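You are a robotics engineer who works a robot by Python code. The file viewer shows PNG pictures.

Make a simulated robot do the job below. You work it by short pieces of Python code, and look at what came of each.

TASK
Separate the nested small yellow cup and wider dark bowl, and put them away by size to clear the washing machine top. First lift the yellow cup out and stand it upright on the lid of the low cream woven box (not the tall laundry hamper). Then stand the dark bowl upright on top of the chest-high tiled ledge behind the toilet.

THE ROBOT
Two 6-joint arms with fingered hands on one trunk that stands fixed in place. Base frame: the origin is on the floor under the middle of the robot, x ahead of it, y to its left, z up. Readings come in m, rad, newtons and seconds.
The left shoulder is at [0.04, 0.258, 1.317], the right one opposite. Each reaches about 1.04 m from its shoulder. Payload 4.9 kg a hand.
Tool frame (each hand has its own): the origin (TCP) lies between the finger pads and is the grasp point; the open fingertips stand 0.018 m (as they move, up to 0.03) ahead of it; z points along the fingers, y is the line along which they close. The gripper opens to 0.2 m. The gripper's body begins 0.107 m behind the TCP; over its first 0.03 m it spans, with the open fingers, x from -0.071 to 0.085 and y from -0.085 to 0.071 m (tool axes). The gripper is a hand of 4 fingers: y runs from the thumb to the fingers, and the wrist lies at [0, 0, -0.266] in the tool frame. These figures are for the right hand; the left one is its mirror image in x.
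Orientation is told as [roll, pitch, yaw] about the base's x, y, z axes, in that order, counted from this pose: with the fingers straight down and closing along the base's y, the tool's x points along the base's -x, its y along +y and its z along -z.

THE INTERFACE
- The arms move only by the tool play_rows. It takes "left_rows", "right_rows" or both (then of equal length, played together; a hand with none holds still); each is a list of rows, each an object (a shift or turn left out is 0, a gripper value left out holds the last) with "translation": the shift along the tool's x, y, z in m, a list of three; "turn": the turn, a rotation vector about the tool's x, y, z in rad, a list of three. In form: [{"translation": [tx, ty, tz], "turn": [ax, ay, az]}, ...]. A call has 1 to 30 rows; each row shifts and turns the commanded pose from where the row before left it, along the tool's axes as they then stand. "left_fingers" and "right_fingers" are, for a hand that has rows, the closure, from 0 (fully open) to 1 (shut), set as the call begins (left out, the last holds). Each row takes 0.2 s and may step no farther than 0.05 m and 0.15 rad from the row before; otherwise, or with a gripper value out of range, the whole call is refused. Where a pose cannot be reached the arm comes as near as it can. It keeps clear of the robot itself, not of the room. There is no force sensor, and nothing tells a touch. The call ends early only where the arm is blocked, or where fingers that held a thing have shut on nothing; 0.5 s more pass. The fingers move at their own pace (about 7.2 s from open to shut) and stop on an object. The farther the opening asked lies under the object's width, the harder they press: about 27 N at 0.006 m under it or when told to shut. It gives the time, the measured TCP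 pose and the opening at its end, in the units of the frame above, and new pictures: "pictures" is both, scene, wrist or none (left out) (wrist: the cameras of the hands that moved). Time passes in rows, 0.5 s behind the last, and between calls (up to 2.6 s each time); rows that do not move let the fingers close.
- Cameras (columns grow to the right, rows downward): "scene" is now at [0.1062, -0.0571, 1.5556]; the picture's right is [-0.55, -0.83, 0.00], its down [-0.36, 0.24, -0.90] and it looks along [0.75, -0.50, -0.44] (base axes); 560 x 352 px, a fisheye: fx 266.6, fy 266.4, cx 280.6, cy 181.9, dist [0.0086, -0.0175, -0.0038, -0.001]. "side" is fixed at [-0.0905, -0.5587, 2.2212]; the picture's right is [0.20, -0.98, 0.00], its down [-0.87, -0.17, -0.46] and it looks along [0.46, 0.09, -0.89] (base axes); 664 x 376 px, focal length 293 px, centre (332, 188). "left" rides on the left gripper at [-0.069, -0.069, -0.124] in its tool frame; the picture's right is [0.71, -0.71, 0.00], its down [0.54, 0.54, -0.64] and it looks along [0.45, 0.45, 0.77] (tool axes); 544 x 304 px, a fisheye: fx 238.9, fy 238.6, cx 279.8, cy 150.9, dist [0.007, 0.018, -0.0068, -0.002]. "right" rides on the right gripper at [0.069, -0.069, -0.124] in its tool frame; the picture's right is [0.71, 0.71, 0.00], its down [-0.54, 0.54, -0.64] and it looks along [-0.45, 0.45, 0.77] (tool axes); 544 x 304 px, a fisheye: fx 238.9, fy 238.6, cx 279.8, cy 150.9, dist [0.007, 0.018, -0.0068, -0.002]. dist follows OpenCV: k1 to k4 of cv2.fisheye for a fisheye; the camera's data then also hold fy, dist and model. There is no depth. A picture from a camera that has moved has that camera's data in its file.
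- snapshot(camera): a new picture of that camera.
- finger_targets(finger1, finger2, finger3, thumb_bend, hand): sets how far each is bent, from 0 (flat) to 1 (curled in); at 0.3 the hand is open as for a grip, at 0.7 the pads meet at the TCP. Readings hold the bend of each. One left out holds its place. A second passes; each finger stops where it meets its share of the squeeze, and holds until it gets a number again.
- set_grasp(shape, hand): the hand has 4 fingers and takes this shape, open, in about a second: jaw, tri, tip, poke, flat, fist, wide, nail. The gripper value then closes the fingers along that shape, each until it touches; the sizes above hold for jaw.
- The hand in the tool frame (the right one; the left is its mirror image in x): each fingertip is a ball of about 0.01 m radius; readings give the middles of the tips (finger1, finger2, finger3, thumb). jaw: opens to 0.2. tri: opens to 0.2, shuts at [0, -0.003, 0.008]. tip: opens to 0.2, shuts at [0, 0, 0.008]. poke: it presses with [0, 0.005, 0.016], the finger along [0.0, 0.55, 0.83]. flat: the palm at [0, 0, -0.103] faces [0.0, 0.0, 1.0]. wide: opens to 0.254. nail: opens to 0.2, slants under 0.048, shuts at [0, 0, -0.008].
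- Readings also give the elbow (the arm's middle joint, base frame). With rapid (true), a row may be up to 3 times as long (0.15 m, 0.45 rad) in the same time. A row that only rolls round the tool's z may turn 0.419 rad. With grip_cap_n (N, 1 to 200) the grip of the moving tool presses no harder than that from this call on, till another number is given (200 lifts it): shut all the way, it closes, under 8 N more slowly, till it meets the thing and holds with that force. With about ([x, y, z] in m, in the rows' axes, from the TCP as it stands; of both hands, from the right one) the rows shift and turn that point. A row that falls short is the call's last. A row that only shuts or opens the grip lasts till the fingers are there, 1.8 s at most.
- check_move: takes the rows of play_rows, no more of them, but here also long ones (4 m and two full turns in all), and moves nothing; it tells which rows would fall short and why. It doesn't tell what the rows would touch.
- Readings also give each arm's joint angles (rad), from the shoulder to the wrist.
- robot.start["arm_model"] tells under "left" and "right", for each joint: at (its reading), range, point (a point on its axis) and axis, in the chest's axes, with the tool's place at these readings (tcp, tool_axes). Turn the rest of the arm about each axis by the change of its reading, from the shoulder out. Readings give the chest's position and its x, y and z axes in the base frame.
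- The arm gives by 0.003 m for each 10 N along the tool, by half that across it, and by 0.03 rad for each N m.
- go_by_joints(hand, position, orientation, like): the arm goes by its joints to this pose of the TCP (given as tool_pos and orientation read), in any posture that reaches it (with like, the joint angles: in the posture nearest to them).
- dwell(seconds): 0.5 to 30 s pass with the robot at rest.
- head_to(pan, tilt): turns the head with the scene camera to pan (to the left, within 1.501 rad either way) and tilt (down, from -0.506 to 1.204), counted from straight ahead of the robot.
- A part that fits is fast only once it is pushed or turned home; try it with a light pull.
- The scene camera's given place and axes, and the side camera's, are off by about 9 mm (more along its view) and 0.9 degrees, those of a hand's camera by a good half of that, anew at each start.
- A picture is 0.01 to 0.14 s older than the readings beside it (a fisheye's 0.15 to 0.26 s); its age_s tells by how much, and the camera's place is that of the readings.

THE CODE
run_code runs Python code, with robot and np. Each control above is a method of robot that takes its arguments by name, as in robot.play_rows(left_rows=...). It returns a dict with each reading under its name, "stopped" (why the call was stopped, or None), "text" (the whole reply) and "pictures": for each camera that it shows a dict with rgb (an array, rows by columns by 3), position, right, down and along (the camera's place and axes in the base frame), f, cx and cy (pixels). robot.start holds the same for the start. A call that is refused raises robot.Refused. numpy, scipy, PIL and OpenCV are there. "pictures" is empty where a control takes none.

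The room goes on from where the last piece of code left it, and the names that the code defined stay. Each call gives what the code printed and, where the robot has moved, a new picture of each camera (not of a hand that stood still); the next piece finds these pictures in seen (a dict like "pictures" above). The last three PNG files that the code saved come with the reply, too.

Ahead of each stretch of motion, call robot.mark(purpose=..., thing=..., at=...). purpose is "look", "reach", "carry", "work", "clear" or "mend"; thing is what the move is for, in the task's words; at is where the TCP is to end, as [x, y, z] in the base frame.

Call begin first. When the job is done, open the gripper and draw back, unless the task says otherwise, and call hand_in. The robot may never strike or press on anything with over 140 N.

Request:
begin()

```text
The code runs in /workdir/runs/start0.
time: 0.0
left_tool_pos: [0.6035, 0.2588, 0.893]
left_orientation: [0.003, -0.005, 0.001]
left_finger_gap: 0.1998
left_shape: jaw
left_bend: [0.3, 0.3, 0.3, 0.3]
left_fingertips: [[-0.1101, -0.0002, 0.0088], [-0.0004, 0.1099, 0.0081], [0.11, -0.0003, 0.0082], [0.0002, -0.1101, 0.0078]]
left_joint angles: [0.466, 0.0, 0.0, 1.599, 1.847, 2.861, -2.866]
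left_elbow: [0.2377, 0.2588, 1.0001]
right_tool_pos: [0.431, -0.4896, 1.3996]
right_orientation: [-0.001, 0.0, -0.403]
right_finger_gap: 0.1999
right_shape: jaw
right_bend: [0.3, 0.3, 0.3, 0.3]
right_fingertips: [[0.1091, 0.0002, 0.0078], [-0.0005, 0.1092, 0.0077], [-0.1091, -0.0003, 0.0077], [-0.0001, -0.1098, 0.0082]]
right_joint angles: [0.129, 2.477, 0.0, 1.648, -1.326, 2.011, 1.353]
right_elbow: [0.0362, -0.4854, 1.6116]
chest position: [0.0001, 0.0005, 1.317]
chest axes: [[1.0, 0.0, 0.0], [0.0, 1.0, 0.0], [0.0, 0.0, 1.0]]
head pan, tilt: [-0.586, 0.452]
at 0 s; pictures: scene, right, left, side
```

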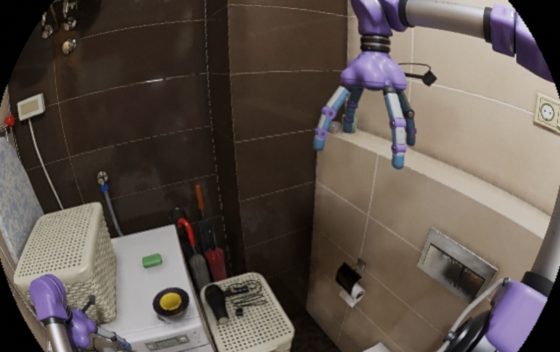

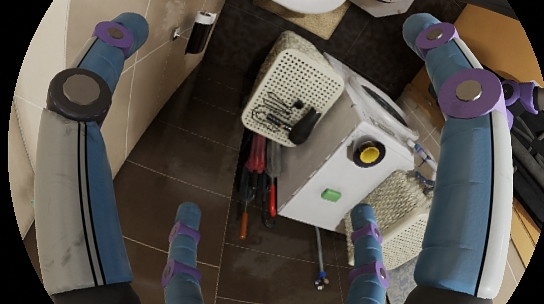

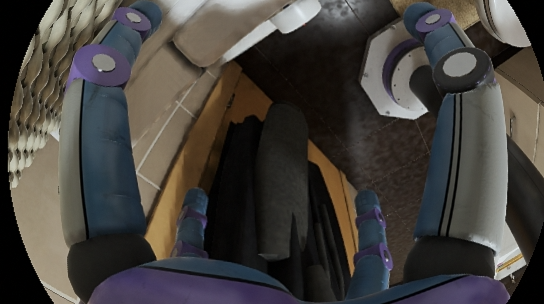

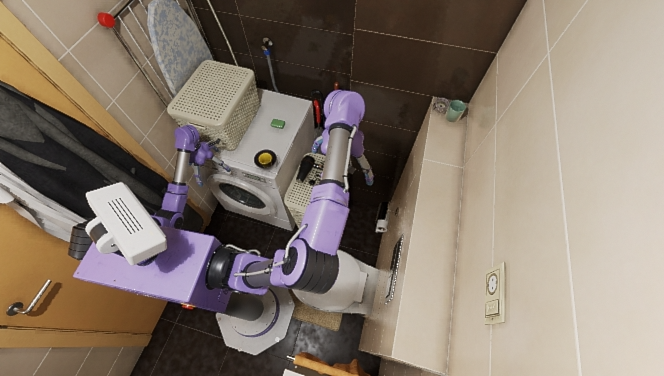

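```python
import numpy as np, cv2
from PIL import Image
S=robot.start
print(S.keys())
P=S['pictures']
for k,v in P.items():
    print(k,{a:(b if a!='rgb' else b.shape) for a,b in v.items()})
print(S['arm_model'])
def save(img,name,s=3,crop=None):
    if crop: img=img[crop[1]:crop[3],crop[0]:crop[2]]
    Image.fromarray(cv2.resize(np.ascontiguousarray(img),None,fx=s,fy=s,interpolation=cv2.INTER_CUBIC)).save(name)
save(P['scene']['rgb'],'a.png');save(P['side']['rgb'],'b.png');save(P['right']['rgb'],'c.png')
```

```text
dict_keys(['stopped', 'text', 'time', 'left_tool_pos', 'left_orientation', 'left_finger_gap', 'left_shape', 'left_bend', 'left_fingertips', 'left_joint angles', 'left_elbow', 'right_tool_pos', 'right_orientation', 'right_finger_gap', 'right_shape', 'right_bend', 'right_fingertips', 'right_joint angles', 'right_elbow', 'chest position', 'chest axes', 'head pan, tilt', 'pictures', 'arm_model'])
scene {'position': array([ 0.1062, -0.0571,  1.5556]), 'right': array([-0.5527, -0.8334,  0.    ]), 'down': array([-0.3641,  0.2415, -0.8995]), 'along': array([ 0.7496, -0.4972, -0.437 ]), 'f': 266.6, 'cx': 280.6, 'cy': 181.9, 'fy': 266.4, 'dist': array([ 0.0086, -0.0175, -0.0038, -0.001 ]), 'model': 'fisheye', 'age_s': 0.215, 'rgb': (352, 560, 3)}
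right {'position': array([ 0.3396, -0.5261,  1.5236]), 'right': array([-0.3741,  0.9275,  0.    ]), 'down': array([0.7105, 0.2864, 0.6428]), 'along': array([ 0.5961,  0.2405, -0.766 ]), 'f': 238.9, 'cx': 279.8, 'cy': 150.9, 'fy': 238.6, 'dist': array([ 0.007 ,  0.018 , -0.0068, -0.002 ]), 'model': 'fisheye', 'age_s': 0.186, 'rgb': (304, 544, 3)}
left {'position': array([0.672 , 0.1875, 1.0166]), 'right': array([-0.7089, -0.7053, -0.004 ]), 'down': array([-0.5432,  0.5425,  0.6408]), 'along': array([-0.4498,  0.4564, -0.7677]), 'f': 238.9, 'cx': 279.8, 'cy': 150.9, 'fy': 238.6, 'dist': array([ 0.007 ,  0.018 , -0.0068, -0.002 ]), 'model': 'fisheye', 'age_s': 0.251, 'rgb': (304, 544, 3)}
side {'position': array([-0.0905, -0.5587,  2.2212]), 'right': array([ 0.1974, -0.9803,  0.    ]), 'down': array([-0.868 , -0.1748, -0.4647]), 'along': array([ 0.4556,  0.0918, -0.8855]), 'f': 293.3, 'cx': 332.0, 'cy': 188.0, 'age_s': 0.054, 'rgb': (376, 664, 3)}
{'left': {'at': [0.46635, 0.0, 0.0, 1.5982, 1.84691, 2.8599, -2.86548], 'range': [[-1.15192, 2.96706], [-0.40143, 2.56563], [0.0, 0.0], [0.03491, 2.51327], [-2.86234, 2.86234], [-2.86234, 2.86234], [-3.00197, 3.00197]], 'point': [[0.04, 0.1816, 0.0], [0.04, 0.2581, 0.0], [0.0903, 0.2581, -0.1], [0.237, 0.2581, -0.3186], [0.3647, 0.2581, -0.2871], [0.6029, 0.2581, -0.1589], [0.6031, 0.2581, -0.2139]], 'axis': [[0.0, -1.0, 0.0], [0.8932, 0.0, 0.4496], [0.0, 0.0, 0.0], [0.0, -1.0, -0.0001], [-0.8806, 0.0, -0.4738], [-0.8352, 0.236, 0.4967], [-0.0042, -0.0001, 1.0]], 'slides': [False, False, False, False, False, False, False], 'tcp': [0.604, 0.2581, -0.4246], 'tool_axes': [[-1.0, 0.0001, -0.0042], [0.0001, 1.0, 0.0001], [0.0042, 0.0001, -1.0]]}, 'right': {'at': [0.12968, 2.47749, 0.0, 1.64707, -1.32732, 2.01114, 1.35246], 'range': [[-1.15192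, 2.96706], [-0.40143, 2.56563], [0.0, 0.0], [0.03491, 2.51327], [-2.86234, 2.86234], [-2.86234, 2.86234], [-3.00197, 3.00197]], 'point': [[0.04, -0.1817, 0.0], [0.04, -0.2581, 0.0], [0.0286, -0.3271, 0.0874], [0.0345, -0.4881, 0.2956], [0.1605, -0.5023, 0.3303], [0.4301, -0.4896, 0.3491], [0.4301, -0.4896, 0.2941]], 'axis': [[0.0, -1.0, 0.0], [-0.9916, 0.0, -0.1293], [0.0, 0.0, 0.0], [-0.0797, 0.7874, 0.6112], [0.9965, 0.0469, 0.0695], [0.5037, 0.7044, -0.5002], [0.0001, 0.0, -1.0]], 'slides': [False, False, False, False, False, False, False], 'tcp': [0.4301, -0.4896, 0.0834], 'tool_axes': [[-0.9201, 0.3916, -0.0001], [0.3916, 0.9201, 0.0], [0.0001, 0.0, -1.0]]}}
at 0 s; pictures: a.png, b.png, c.png
```

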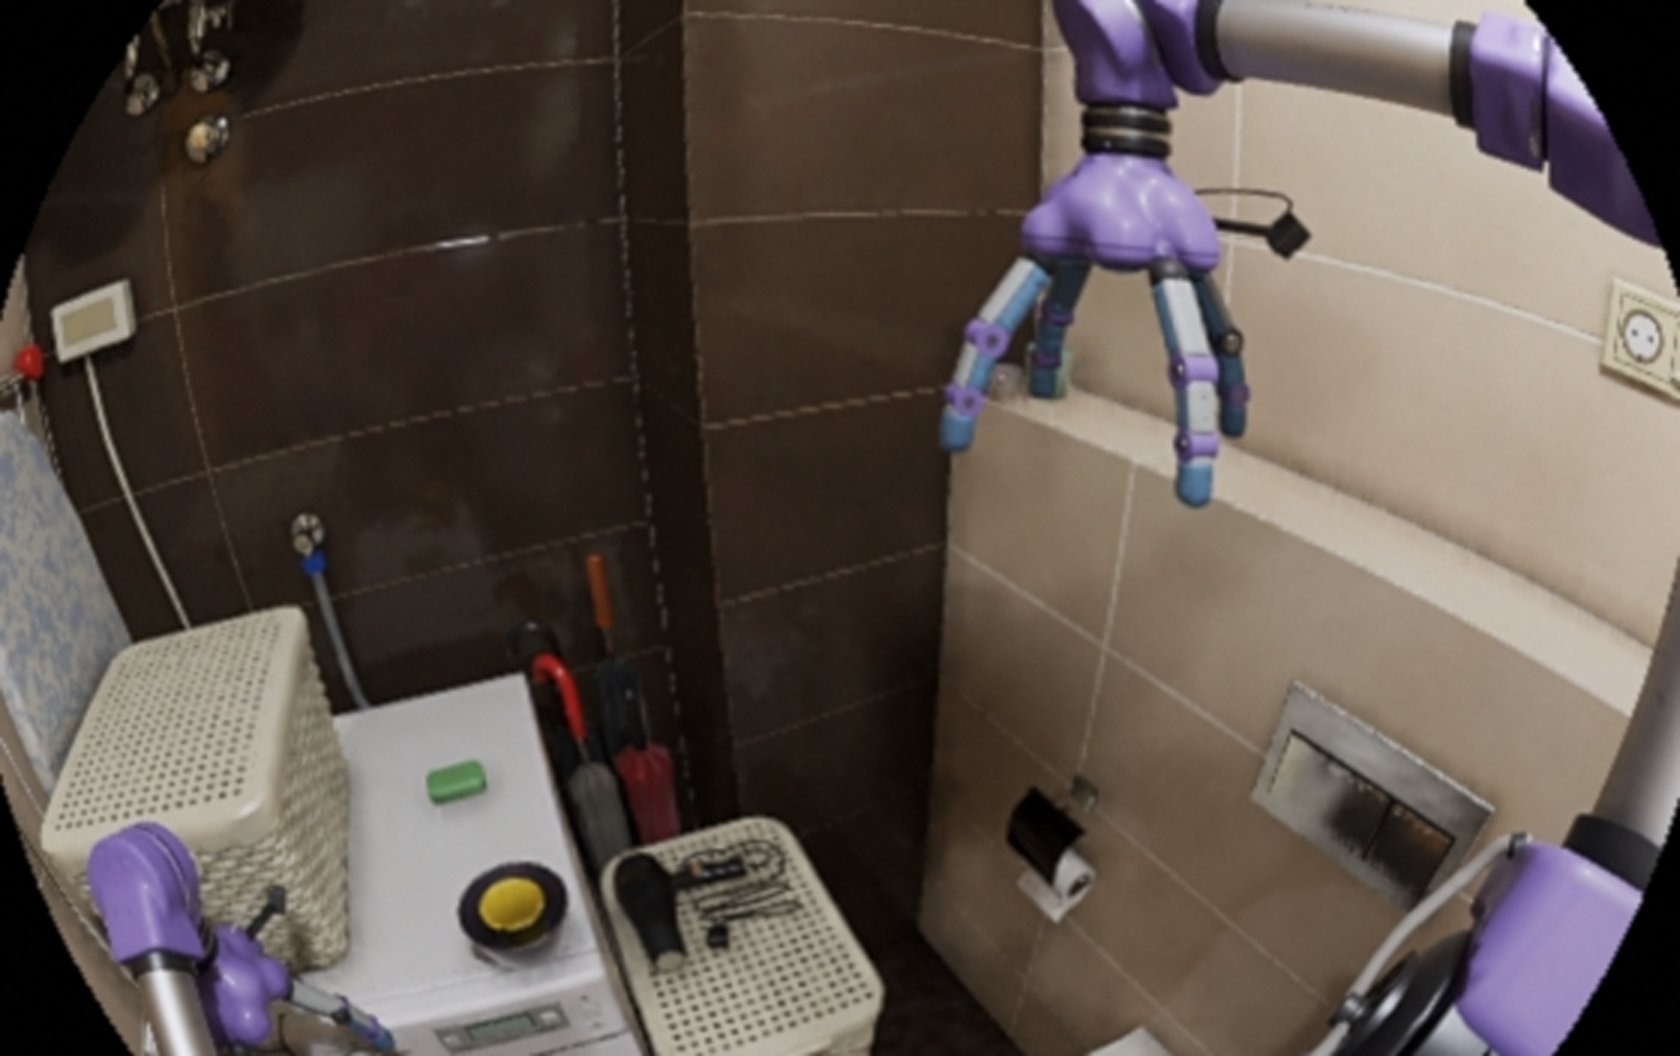

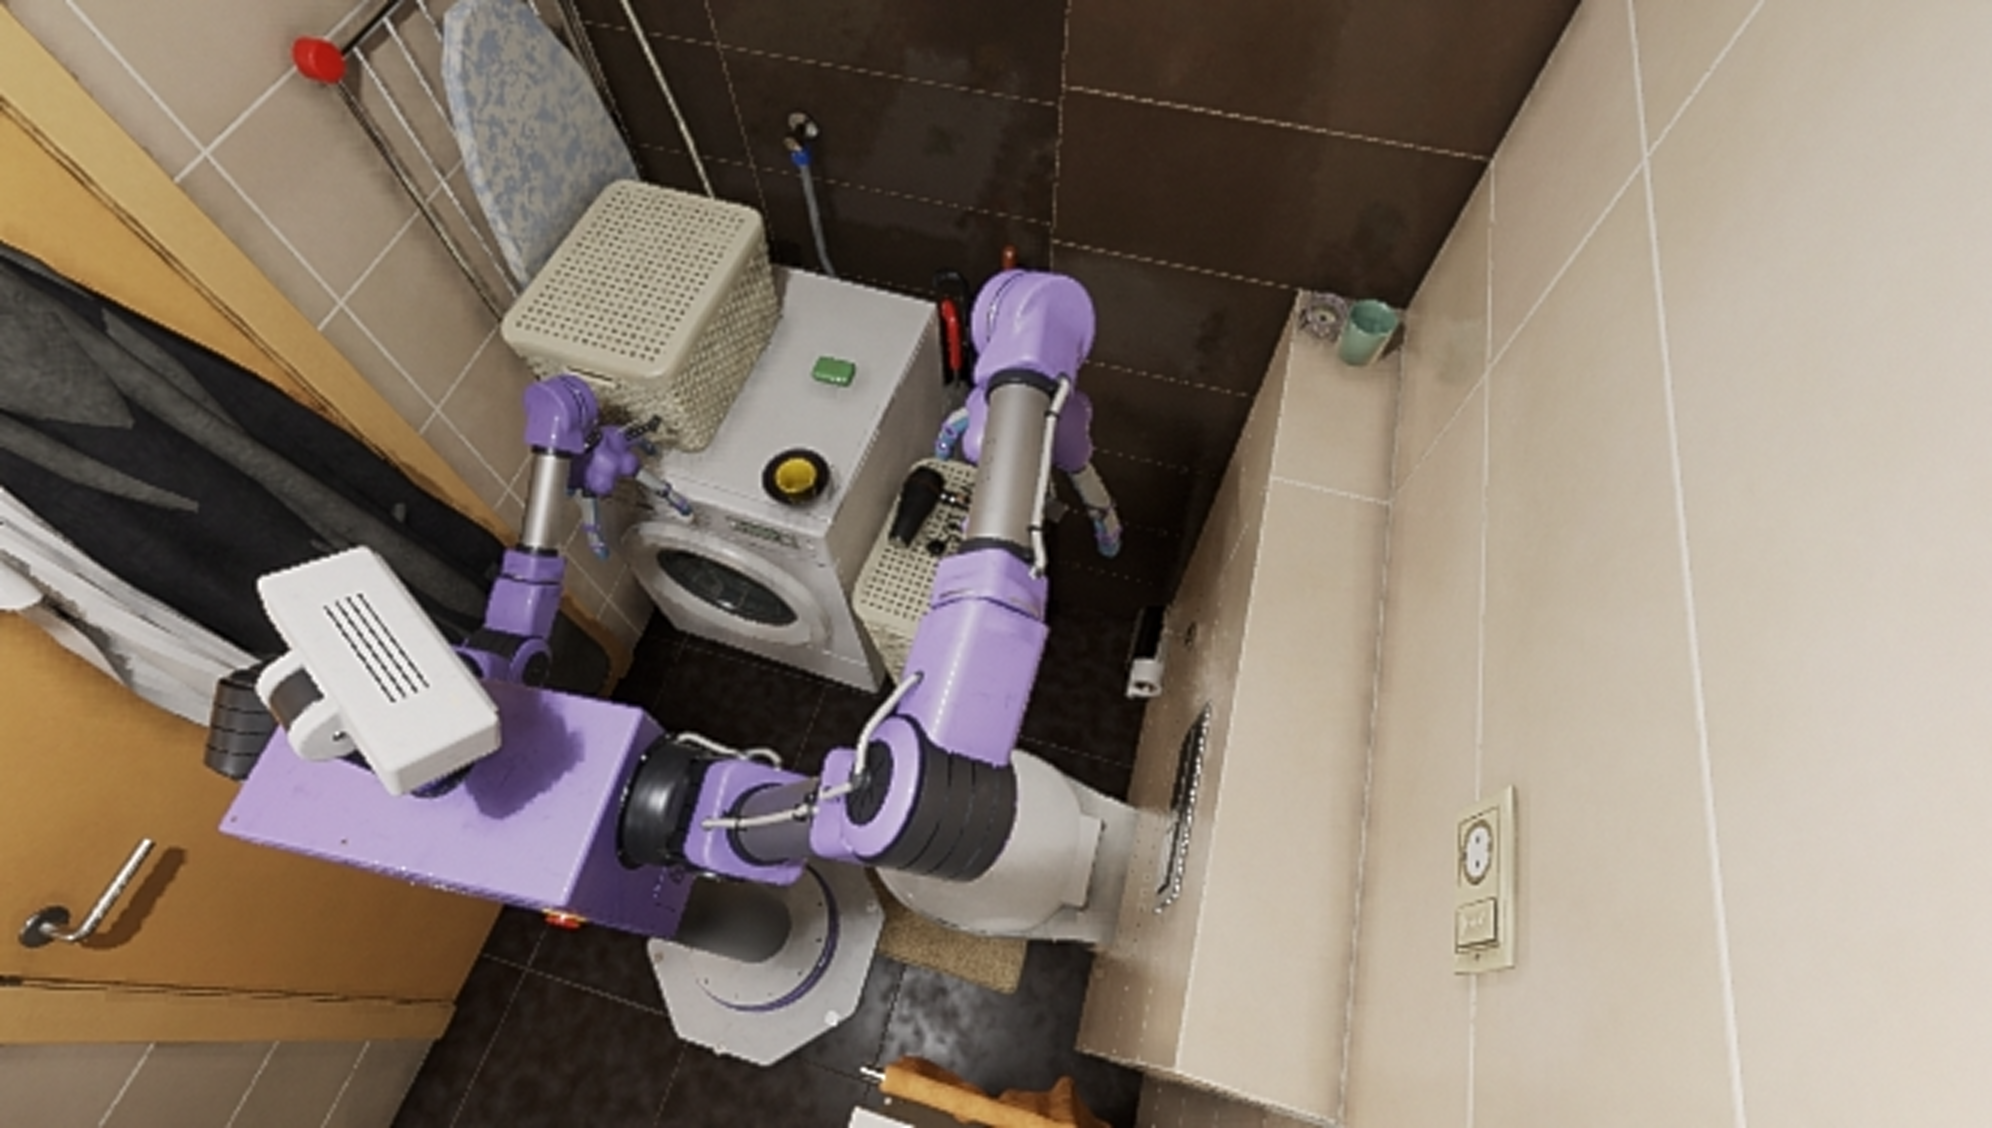

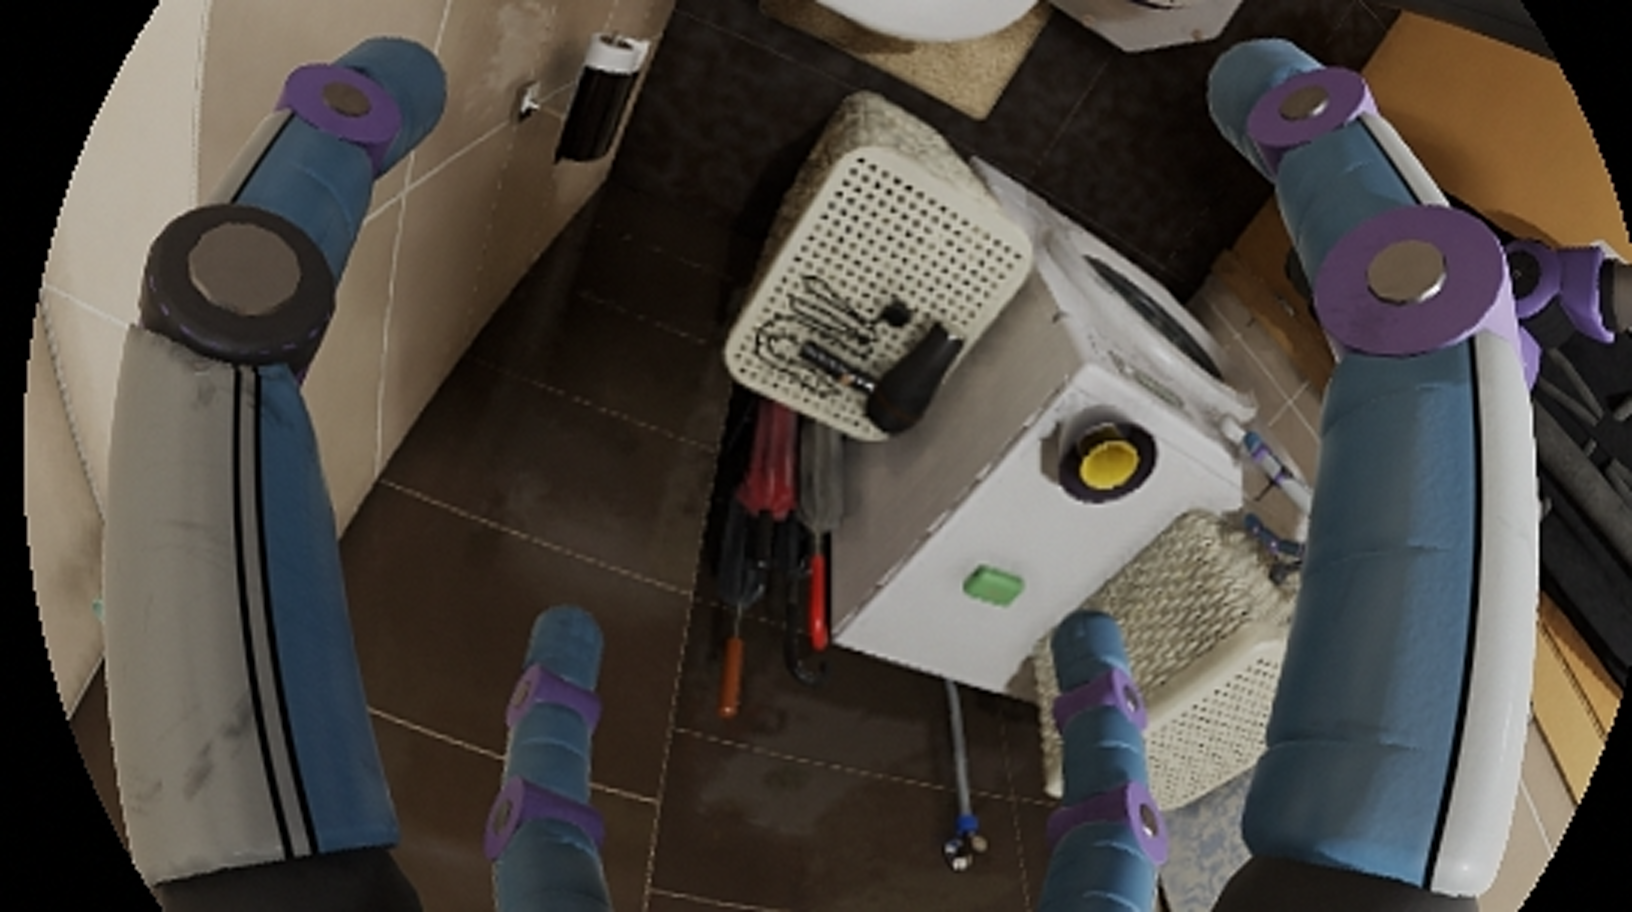

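```python
from scipy.spatial.transform import Rotation as Rot
def ray(c,u,v):
    x=(u-c['cx'])/c['f']; y=(v-c['cy'])/c.get('fy',c['f'])
    if c.get('model')=='fisheye':
        rd=np.hypot(x,y); k=c['dist']; t=rd
        for _ in range(20):
            t=t-(t*(1+k[0]*t**2+k[1]*t**4+k[2]*t**6+k[3]*t**8)-rd)/(1+3*k[0]*t**2+5*k[1]*t**4+7*k[2]*t**6+9*k[3]*t**8)
        s=np.sin(t)/max(rd,1e-9); d=np.array([x*s,y*s,np.cos(t)])
    else: d=np.array([x,y,1.]); d/=np.linalg.norm(d)
    return d[0]*np.array(c['right'])+d[1]*np.array(c['down'])+d[2]*np.array(c['along'])
def proj(c,p):
    p=np.atleast_2d(p)-c['position']; x=p@c['right'];y=p@c['down'];z=p@c['along']
    if c.get('model')=='fisheye':
        r=np.hypot(x,y);t=np.arctan2(r,z);k=c['dist'];td=t*(1+k[0]*t**2+k[1]*t**4+k[2]*t**6+k[3]*t**8)
        a=x*td/np.maximum(r,1e-9);b=y*td/np.maximum(r,1e-9)
    else: a=x/z;b=y/z
    return np.c_[c['cx']+c['f']*a,c['cy']+c.get('fy',c['f'])*b]
def tri(obs):
    A=np.zeros((3,3));b=np.zeros(3)
    for c,u,v in obs:
        d=ray(c,u,v);M=np.eye(3)-np.outer(d,d);A+=M;b+=M@c['position']
    p=np.linalg.solve(A,b)
    return p.round(4),[ (proj(c,p)[0]-[u,v]).round(1).tolist() for c,u,v in obs]
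def onz(c,u,v,z):
    d=ray(c,u,v);return (c['position']+d*(z-c['position'][2])/d[2]).round(4)
sc,sd,rt=P['scene'],P['side'],P['right']
q=lambda x:(x+.5)/3-.5
def T(*a): return tri([(c,q(u),q(v)) for c,u,v in a])
print('cup',T((sc,511,904),(sd,796,475),(rt,1108,466)))
print('soap',T((sc,456,779),(sd,833,369),(rt,993,585)))
print('wm back right',T((sc,523,675),(sd,935,302),(rt,833,641)))
print('wm front right',T((sc,606,985),(sd,828,535),(rt,1087,365)))
print('valve',T((sc,313,563),(sd,800,157),(rt,966,824)))
print('hamper front left',T((sd,856,610),(rt,1030,245)))
print('hamper front right',T((sc,880,1005),(rt,860,147)))
print('hamper back left',T((sc,608,868),(sd,925,462),(rt,875,440)))
print('box front right',T((sc,250,835),(sd,660,378)))
print('box back right',T((sc,297,610),(sd,757,210)))
print('box front left',T((sc,48,845),(sd,505,335)))
print('box back left',T((sc,125,650),(sd,620,183)))
print('box bottom front right',T((sc,340,962),(sd,700,450),(rt,1195,510)))
print('ledge seam front',T((sc,1135,460),(sd,1270,478)))
print('paper',T((sc,1075,880),(sd,1145,686),(rt,620,40)))
save(sc['rgb'],'a.png',10,(130,260,220,340));save(sd['rgb'],'b.png',12,(235,130,300,190));save(rt['rgb'],'c.png',12,(335,120,405,185))
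```

```text
cup (array([ 0.6995, -0.039 ,  0.9141]), [[-0.9, -0.4], [0.8, -1.7], [1.2, -3.1]])
soap (array([ 0.9762, -0.0245,  0.8747]), [[-0.5, -0.2], [1.5, -1.5], [2.1, -2.1]])
wm back right (array([ 1.2026, -0.1771,  0.8584]), [[-0.1, -0.8], [1.6, -1.4], [2.7, -2.2]])
wm front right (array([ 0.6277, -0.0981,  0.8311]), [[-2.0, -2.3], [-0.4, -0.6], [-0.3, -3.8]])
valve (array([1.3034, 0.1002, 1.0924]), [[0.7, -1.3], [1.5, -2.5], [3.3, -3.3]])
hamper front left (array([ 0.6167, -0.1096,  0.536 ]), [[-0.5, -0.7], [-0.5, -1.0]])
hamper front right (array([ 0.5592, -0.411 ,  0.6158]), [[-1.0, -0.6], [-0.1, -1.2]])
hamper back left (array([ 0.9721, -0.196 ,  0.6197]), [[-0.4, -0.2], [1.9, -2.3], [2.9, -3.1]])
box front right (array([0.7474, 0.1905, 1.0565]), [[0.6, 0.6], [-0.3, -0.4]])
box back right (array([1.1039, 0.1212, 1.1105]), [[-0.8, -0.2], [0.6, 0.4]])
box front left (array([0.7388, 0.432 , 1.1146]), [[-0.5, 0.2], [0.5, -0.0]])
box back left (array([1.1203, 0.3926, 1.1151]), [[0.1, 0.2], [-0.0, -0.1]])
box bottom front right (array([0.751 , 0.1813, 0.8562]), [[-1.0, -1.3], [0.2, -1.5], [0.6, -3.2]])
ledge seam front (array([ 0.5979, -0.7795,  1.268 ]), [[0.8, 0.7], [-0.1, -0.9]])
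paper (array([ 0.5125, -0.7182,  0.6951]), [[1.2, 1.1], [0.8, -1.4], [1.3, -0.1]])
at 0 s; pictures: a.png, b.png, c.png
```

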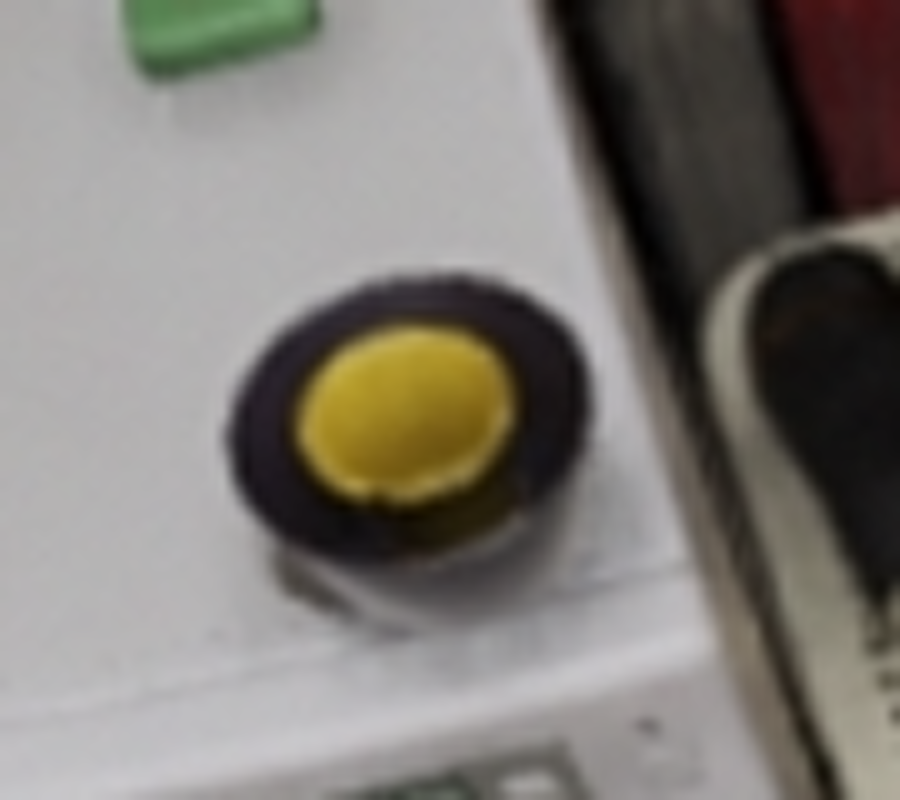

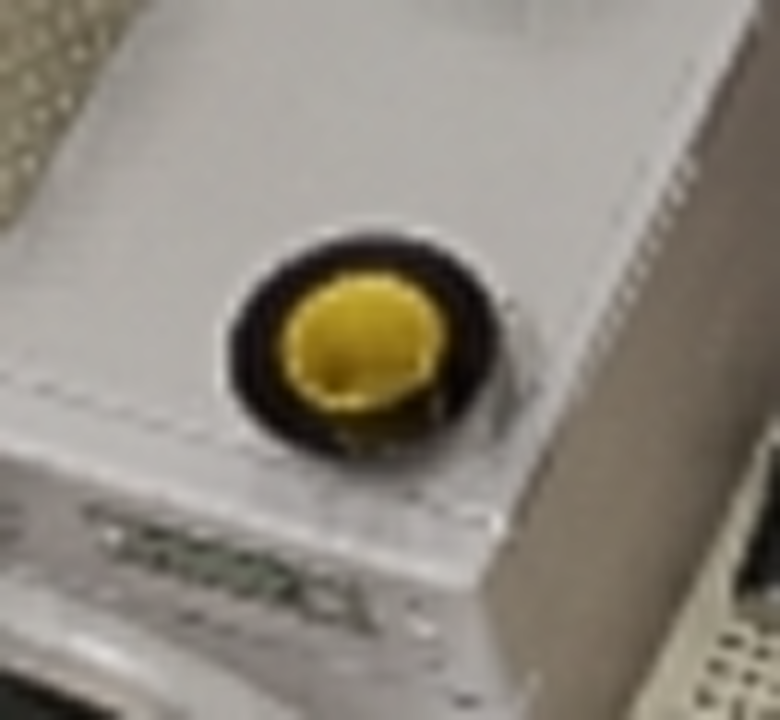

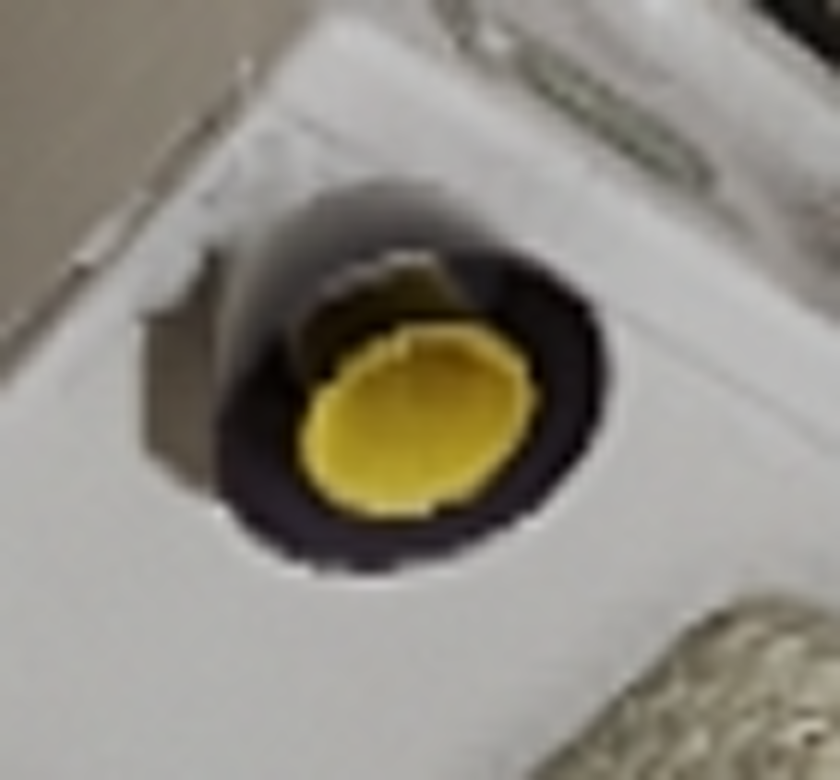

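```python
robot.mark(purpose="look",thing="yellow cup, dark bowl and low woven box",at=S['left_tool_pos'])
r=robot.head_to(pan=0.1,tilt=0.65)
print(r['text'])
sc2=r['pictures']['scene']
print({a:b for a,b in sc2.items() if a!='rgb'})
save(sc2['rgb'],'a.png',3)
```

```text
time: 1.5
left_tool_pos: [0.6035, 0.2588, 0.893]
left_orientation: [0.003, -0.005, 0.001]
left_finger_gap: 0.1998
left_shape: jaw
left_bend: [0.3, 0.3, 0.3, 0.3]
left_fingertips: [[-0.1101, -0.0002, 0.0088], [-0.0004, 0.1099, 0.0081], [0.11, -0.0003, 0.0082], [0.0002, -0.1101, 0.0078]]
left_joint angles: [0.466, 0.0, 0.0, 1.599, 1.847, 2.861, -2.866]
left_elbow: [0.2377, 0.2588, 1.0001]
right_tool_pos: [0.431, -0.4896, 1.3996]
right_orientation: [-0.001, 0.0, -0.403]
right_finger_gap: 0.1999
right_shape: jaw
right_bend: [0.3, 0.3, 0.3, 0.3]
right_fingertips: [[0.1091, 0.0002, 0.0078], [-0.0005, 0.1092, 0.0077], [-0.1091, -0.0003, 0.0077], [-0.0001, -0.1098, 0.0082]]
right_joint angles: [0.129, 2.477, 0.0, 1.648, -1.326, 2.011, 1.353]
right_elbow: [0.0362, -0.4854, 1.6116]
chest position: [0.0001, 0.0005, 1.317]
chest axes: [[1.0, 0.0, 0.0], [0.0, 1.0, 0.0], [0.0, 0.0, 1.0]]
head pan, tilt: [0.098, 0.649]
{'position': array([0.1165, 0.0095, 1.5358]), 'right': array([ 0.098 , -0.9952,  0.    ]), 'down': array([-0.6018, -0.0593, -0.7964]), 'along': array([ 0.7926,  0.0781, -0.6047]), 'f': 266.6, 'cx': 280.6, 'cy': 181.9, 'fy': 266.4, 'dist': array([ 0.0086, -0.0175, -0.0038, -0.001 ]), 'model': 'fisheye', 'age_s': 0.214}
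at 1 s; pictures: scene, side, a.png
```

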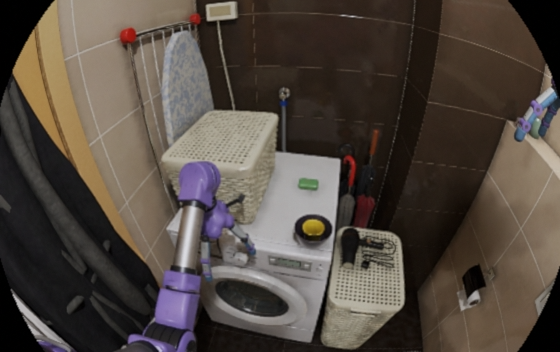

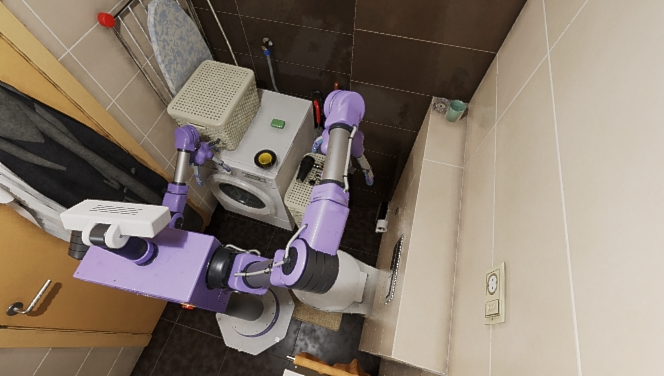

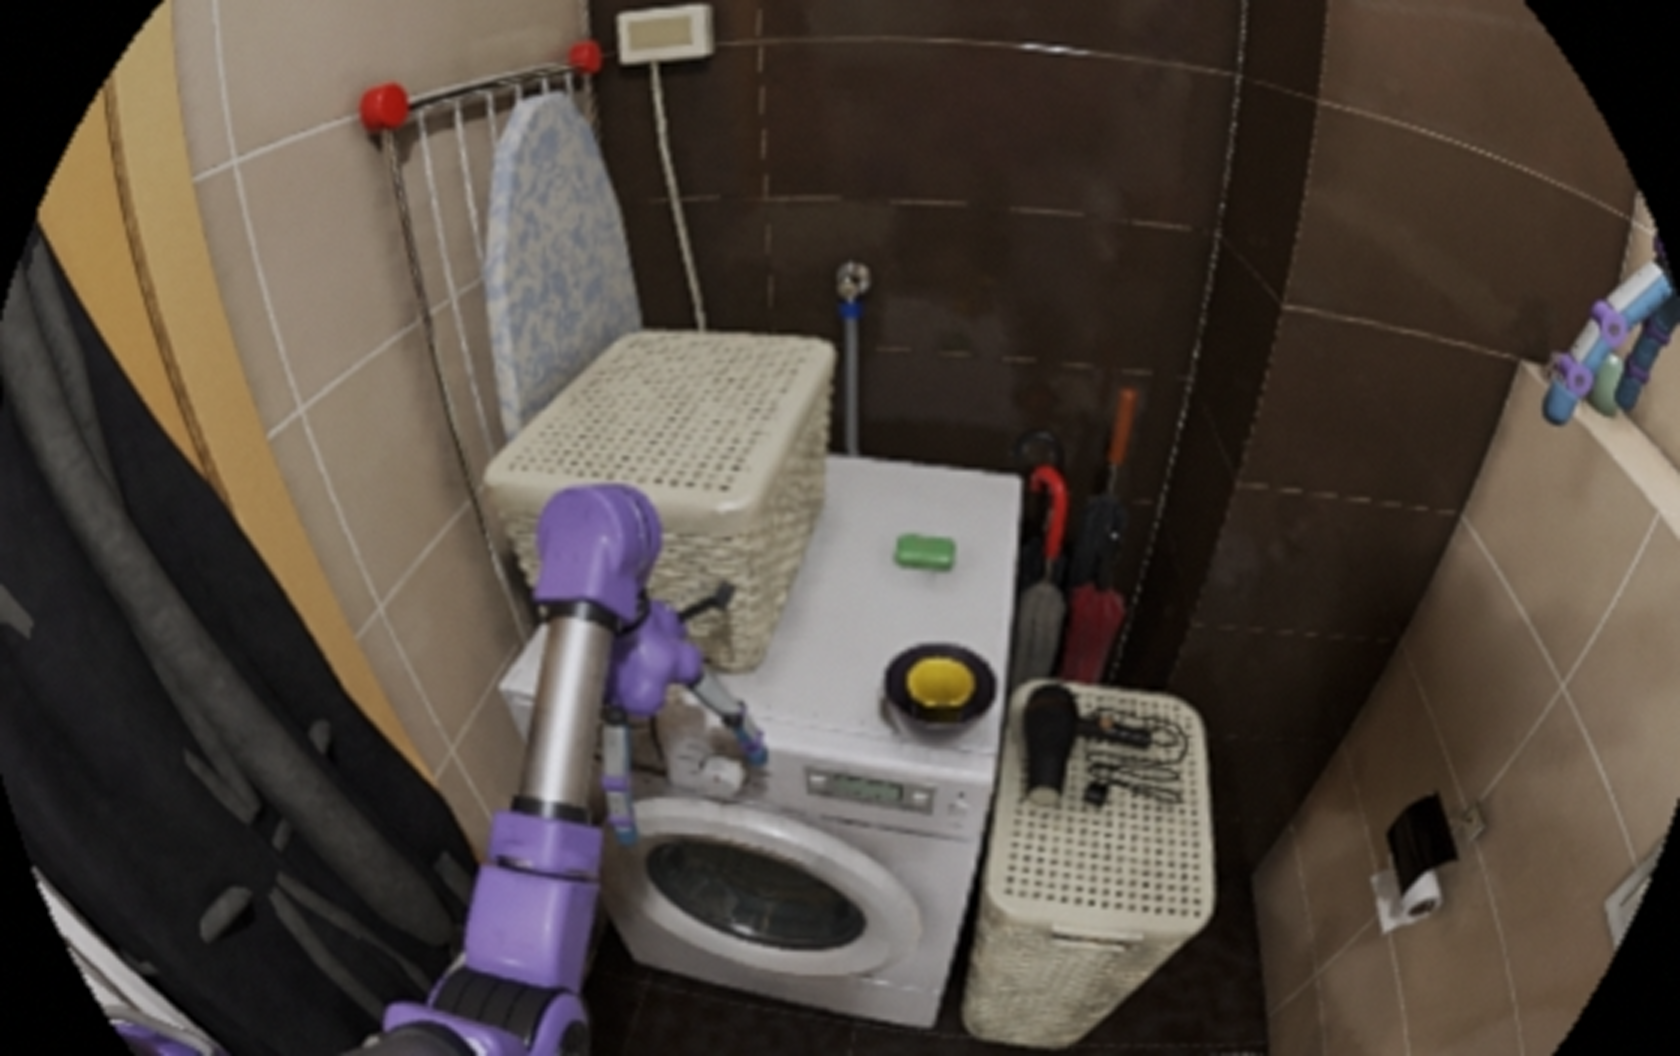

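```python
def snap(cam,n=4):
    L=[robot.snapshot(camera=cam)['pictures'][cam] for _ in range(n)]
    c=dict(L[-1]); c['rgb']=np.mean([l['rgb'].astype(float) for l in L],0).round().astype(np.uint8); return c
sc2=snap('scene');sd=snap('side');rt=snap('right');lf=snap('left')
R0=np.diag([-1.,1,-1])
def Rof(o): return Rot.from_euler('xyz',o).as_matrix()@R0
def Oof(R): return Rot.from_matrix(R@R0.T).as_euler('xyz')
def pose(s,h): return np.array(s[h+'_tool_pos']),Rof(s[h+'_orientation'])
def tips(s,h):
    p,R=pose(s,h);return p+np.array(s[h+'_fingertips'])@R.T
def view(c,crop,s,pts=None,g=1.0,lines=None):
    im=c['rgb'][crop[1]:crop[3],crop[0]:crop[2]]
    im=(255*(im/255.)**g).astype(np.uint8)
    im=cv2.resize(np.ascontiguousarray(im),None,fx=s,fy=s,interpolation=cv2.INTER_CUBIC)
    if pts is not None:
        for u,v in proj(c,pts):
            cv2.circle(im,(int(round((u-crop[0]+.5)*s-.5)),int(round((v-crop[1]+.5)*s-.5))),2,(255,0,0),-1)
    return im
def put(im,n): Image.fromarray(im).save(n)
tp=np.r_[tips(S,'left'),tips(S,'right')]
print(tp)
put(np.vstack([view(sc,(300,100,430,180),8,tp),view(sc2,(180,220,310,300),8,tp)]),'a.png')
put(view(sd,(180,120,400,200),8,tp),'b.png')
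put(np.vstack([view(rt,(0,0,544,304),3,tp),view(lf,(0,0,544,304),3,tp)]),'c.png')
```

```text
[[ 0.71364274  0.25873654  0.88475005]
 [ 0.60382892  0.36872419  0.88523183]
 [ 0.49354271  0.25841464  0.88424924]
 [ 0.60345073  0.14872379  0.88486884]
 [ 0.33071553 -0.44663638  1.3917998 ]
 [ 0.47428293 -0.38935139  1.3917908 ]
 [ 0.53123917 -0.53266986  1.3919003 ]
 [ 0.38802746 -0.59065048  1.3915098 ]]
at 1 s; pictures: a.png, b.png, c.png
```

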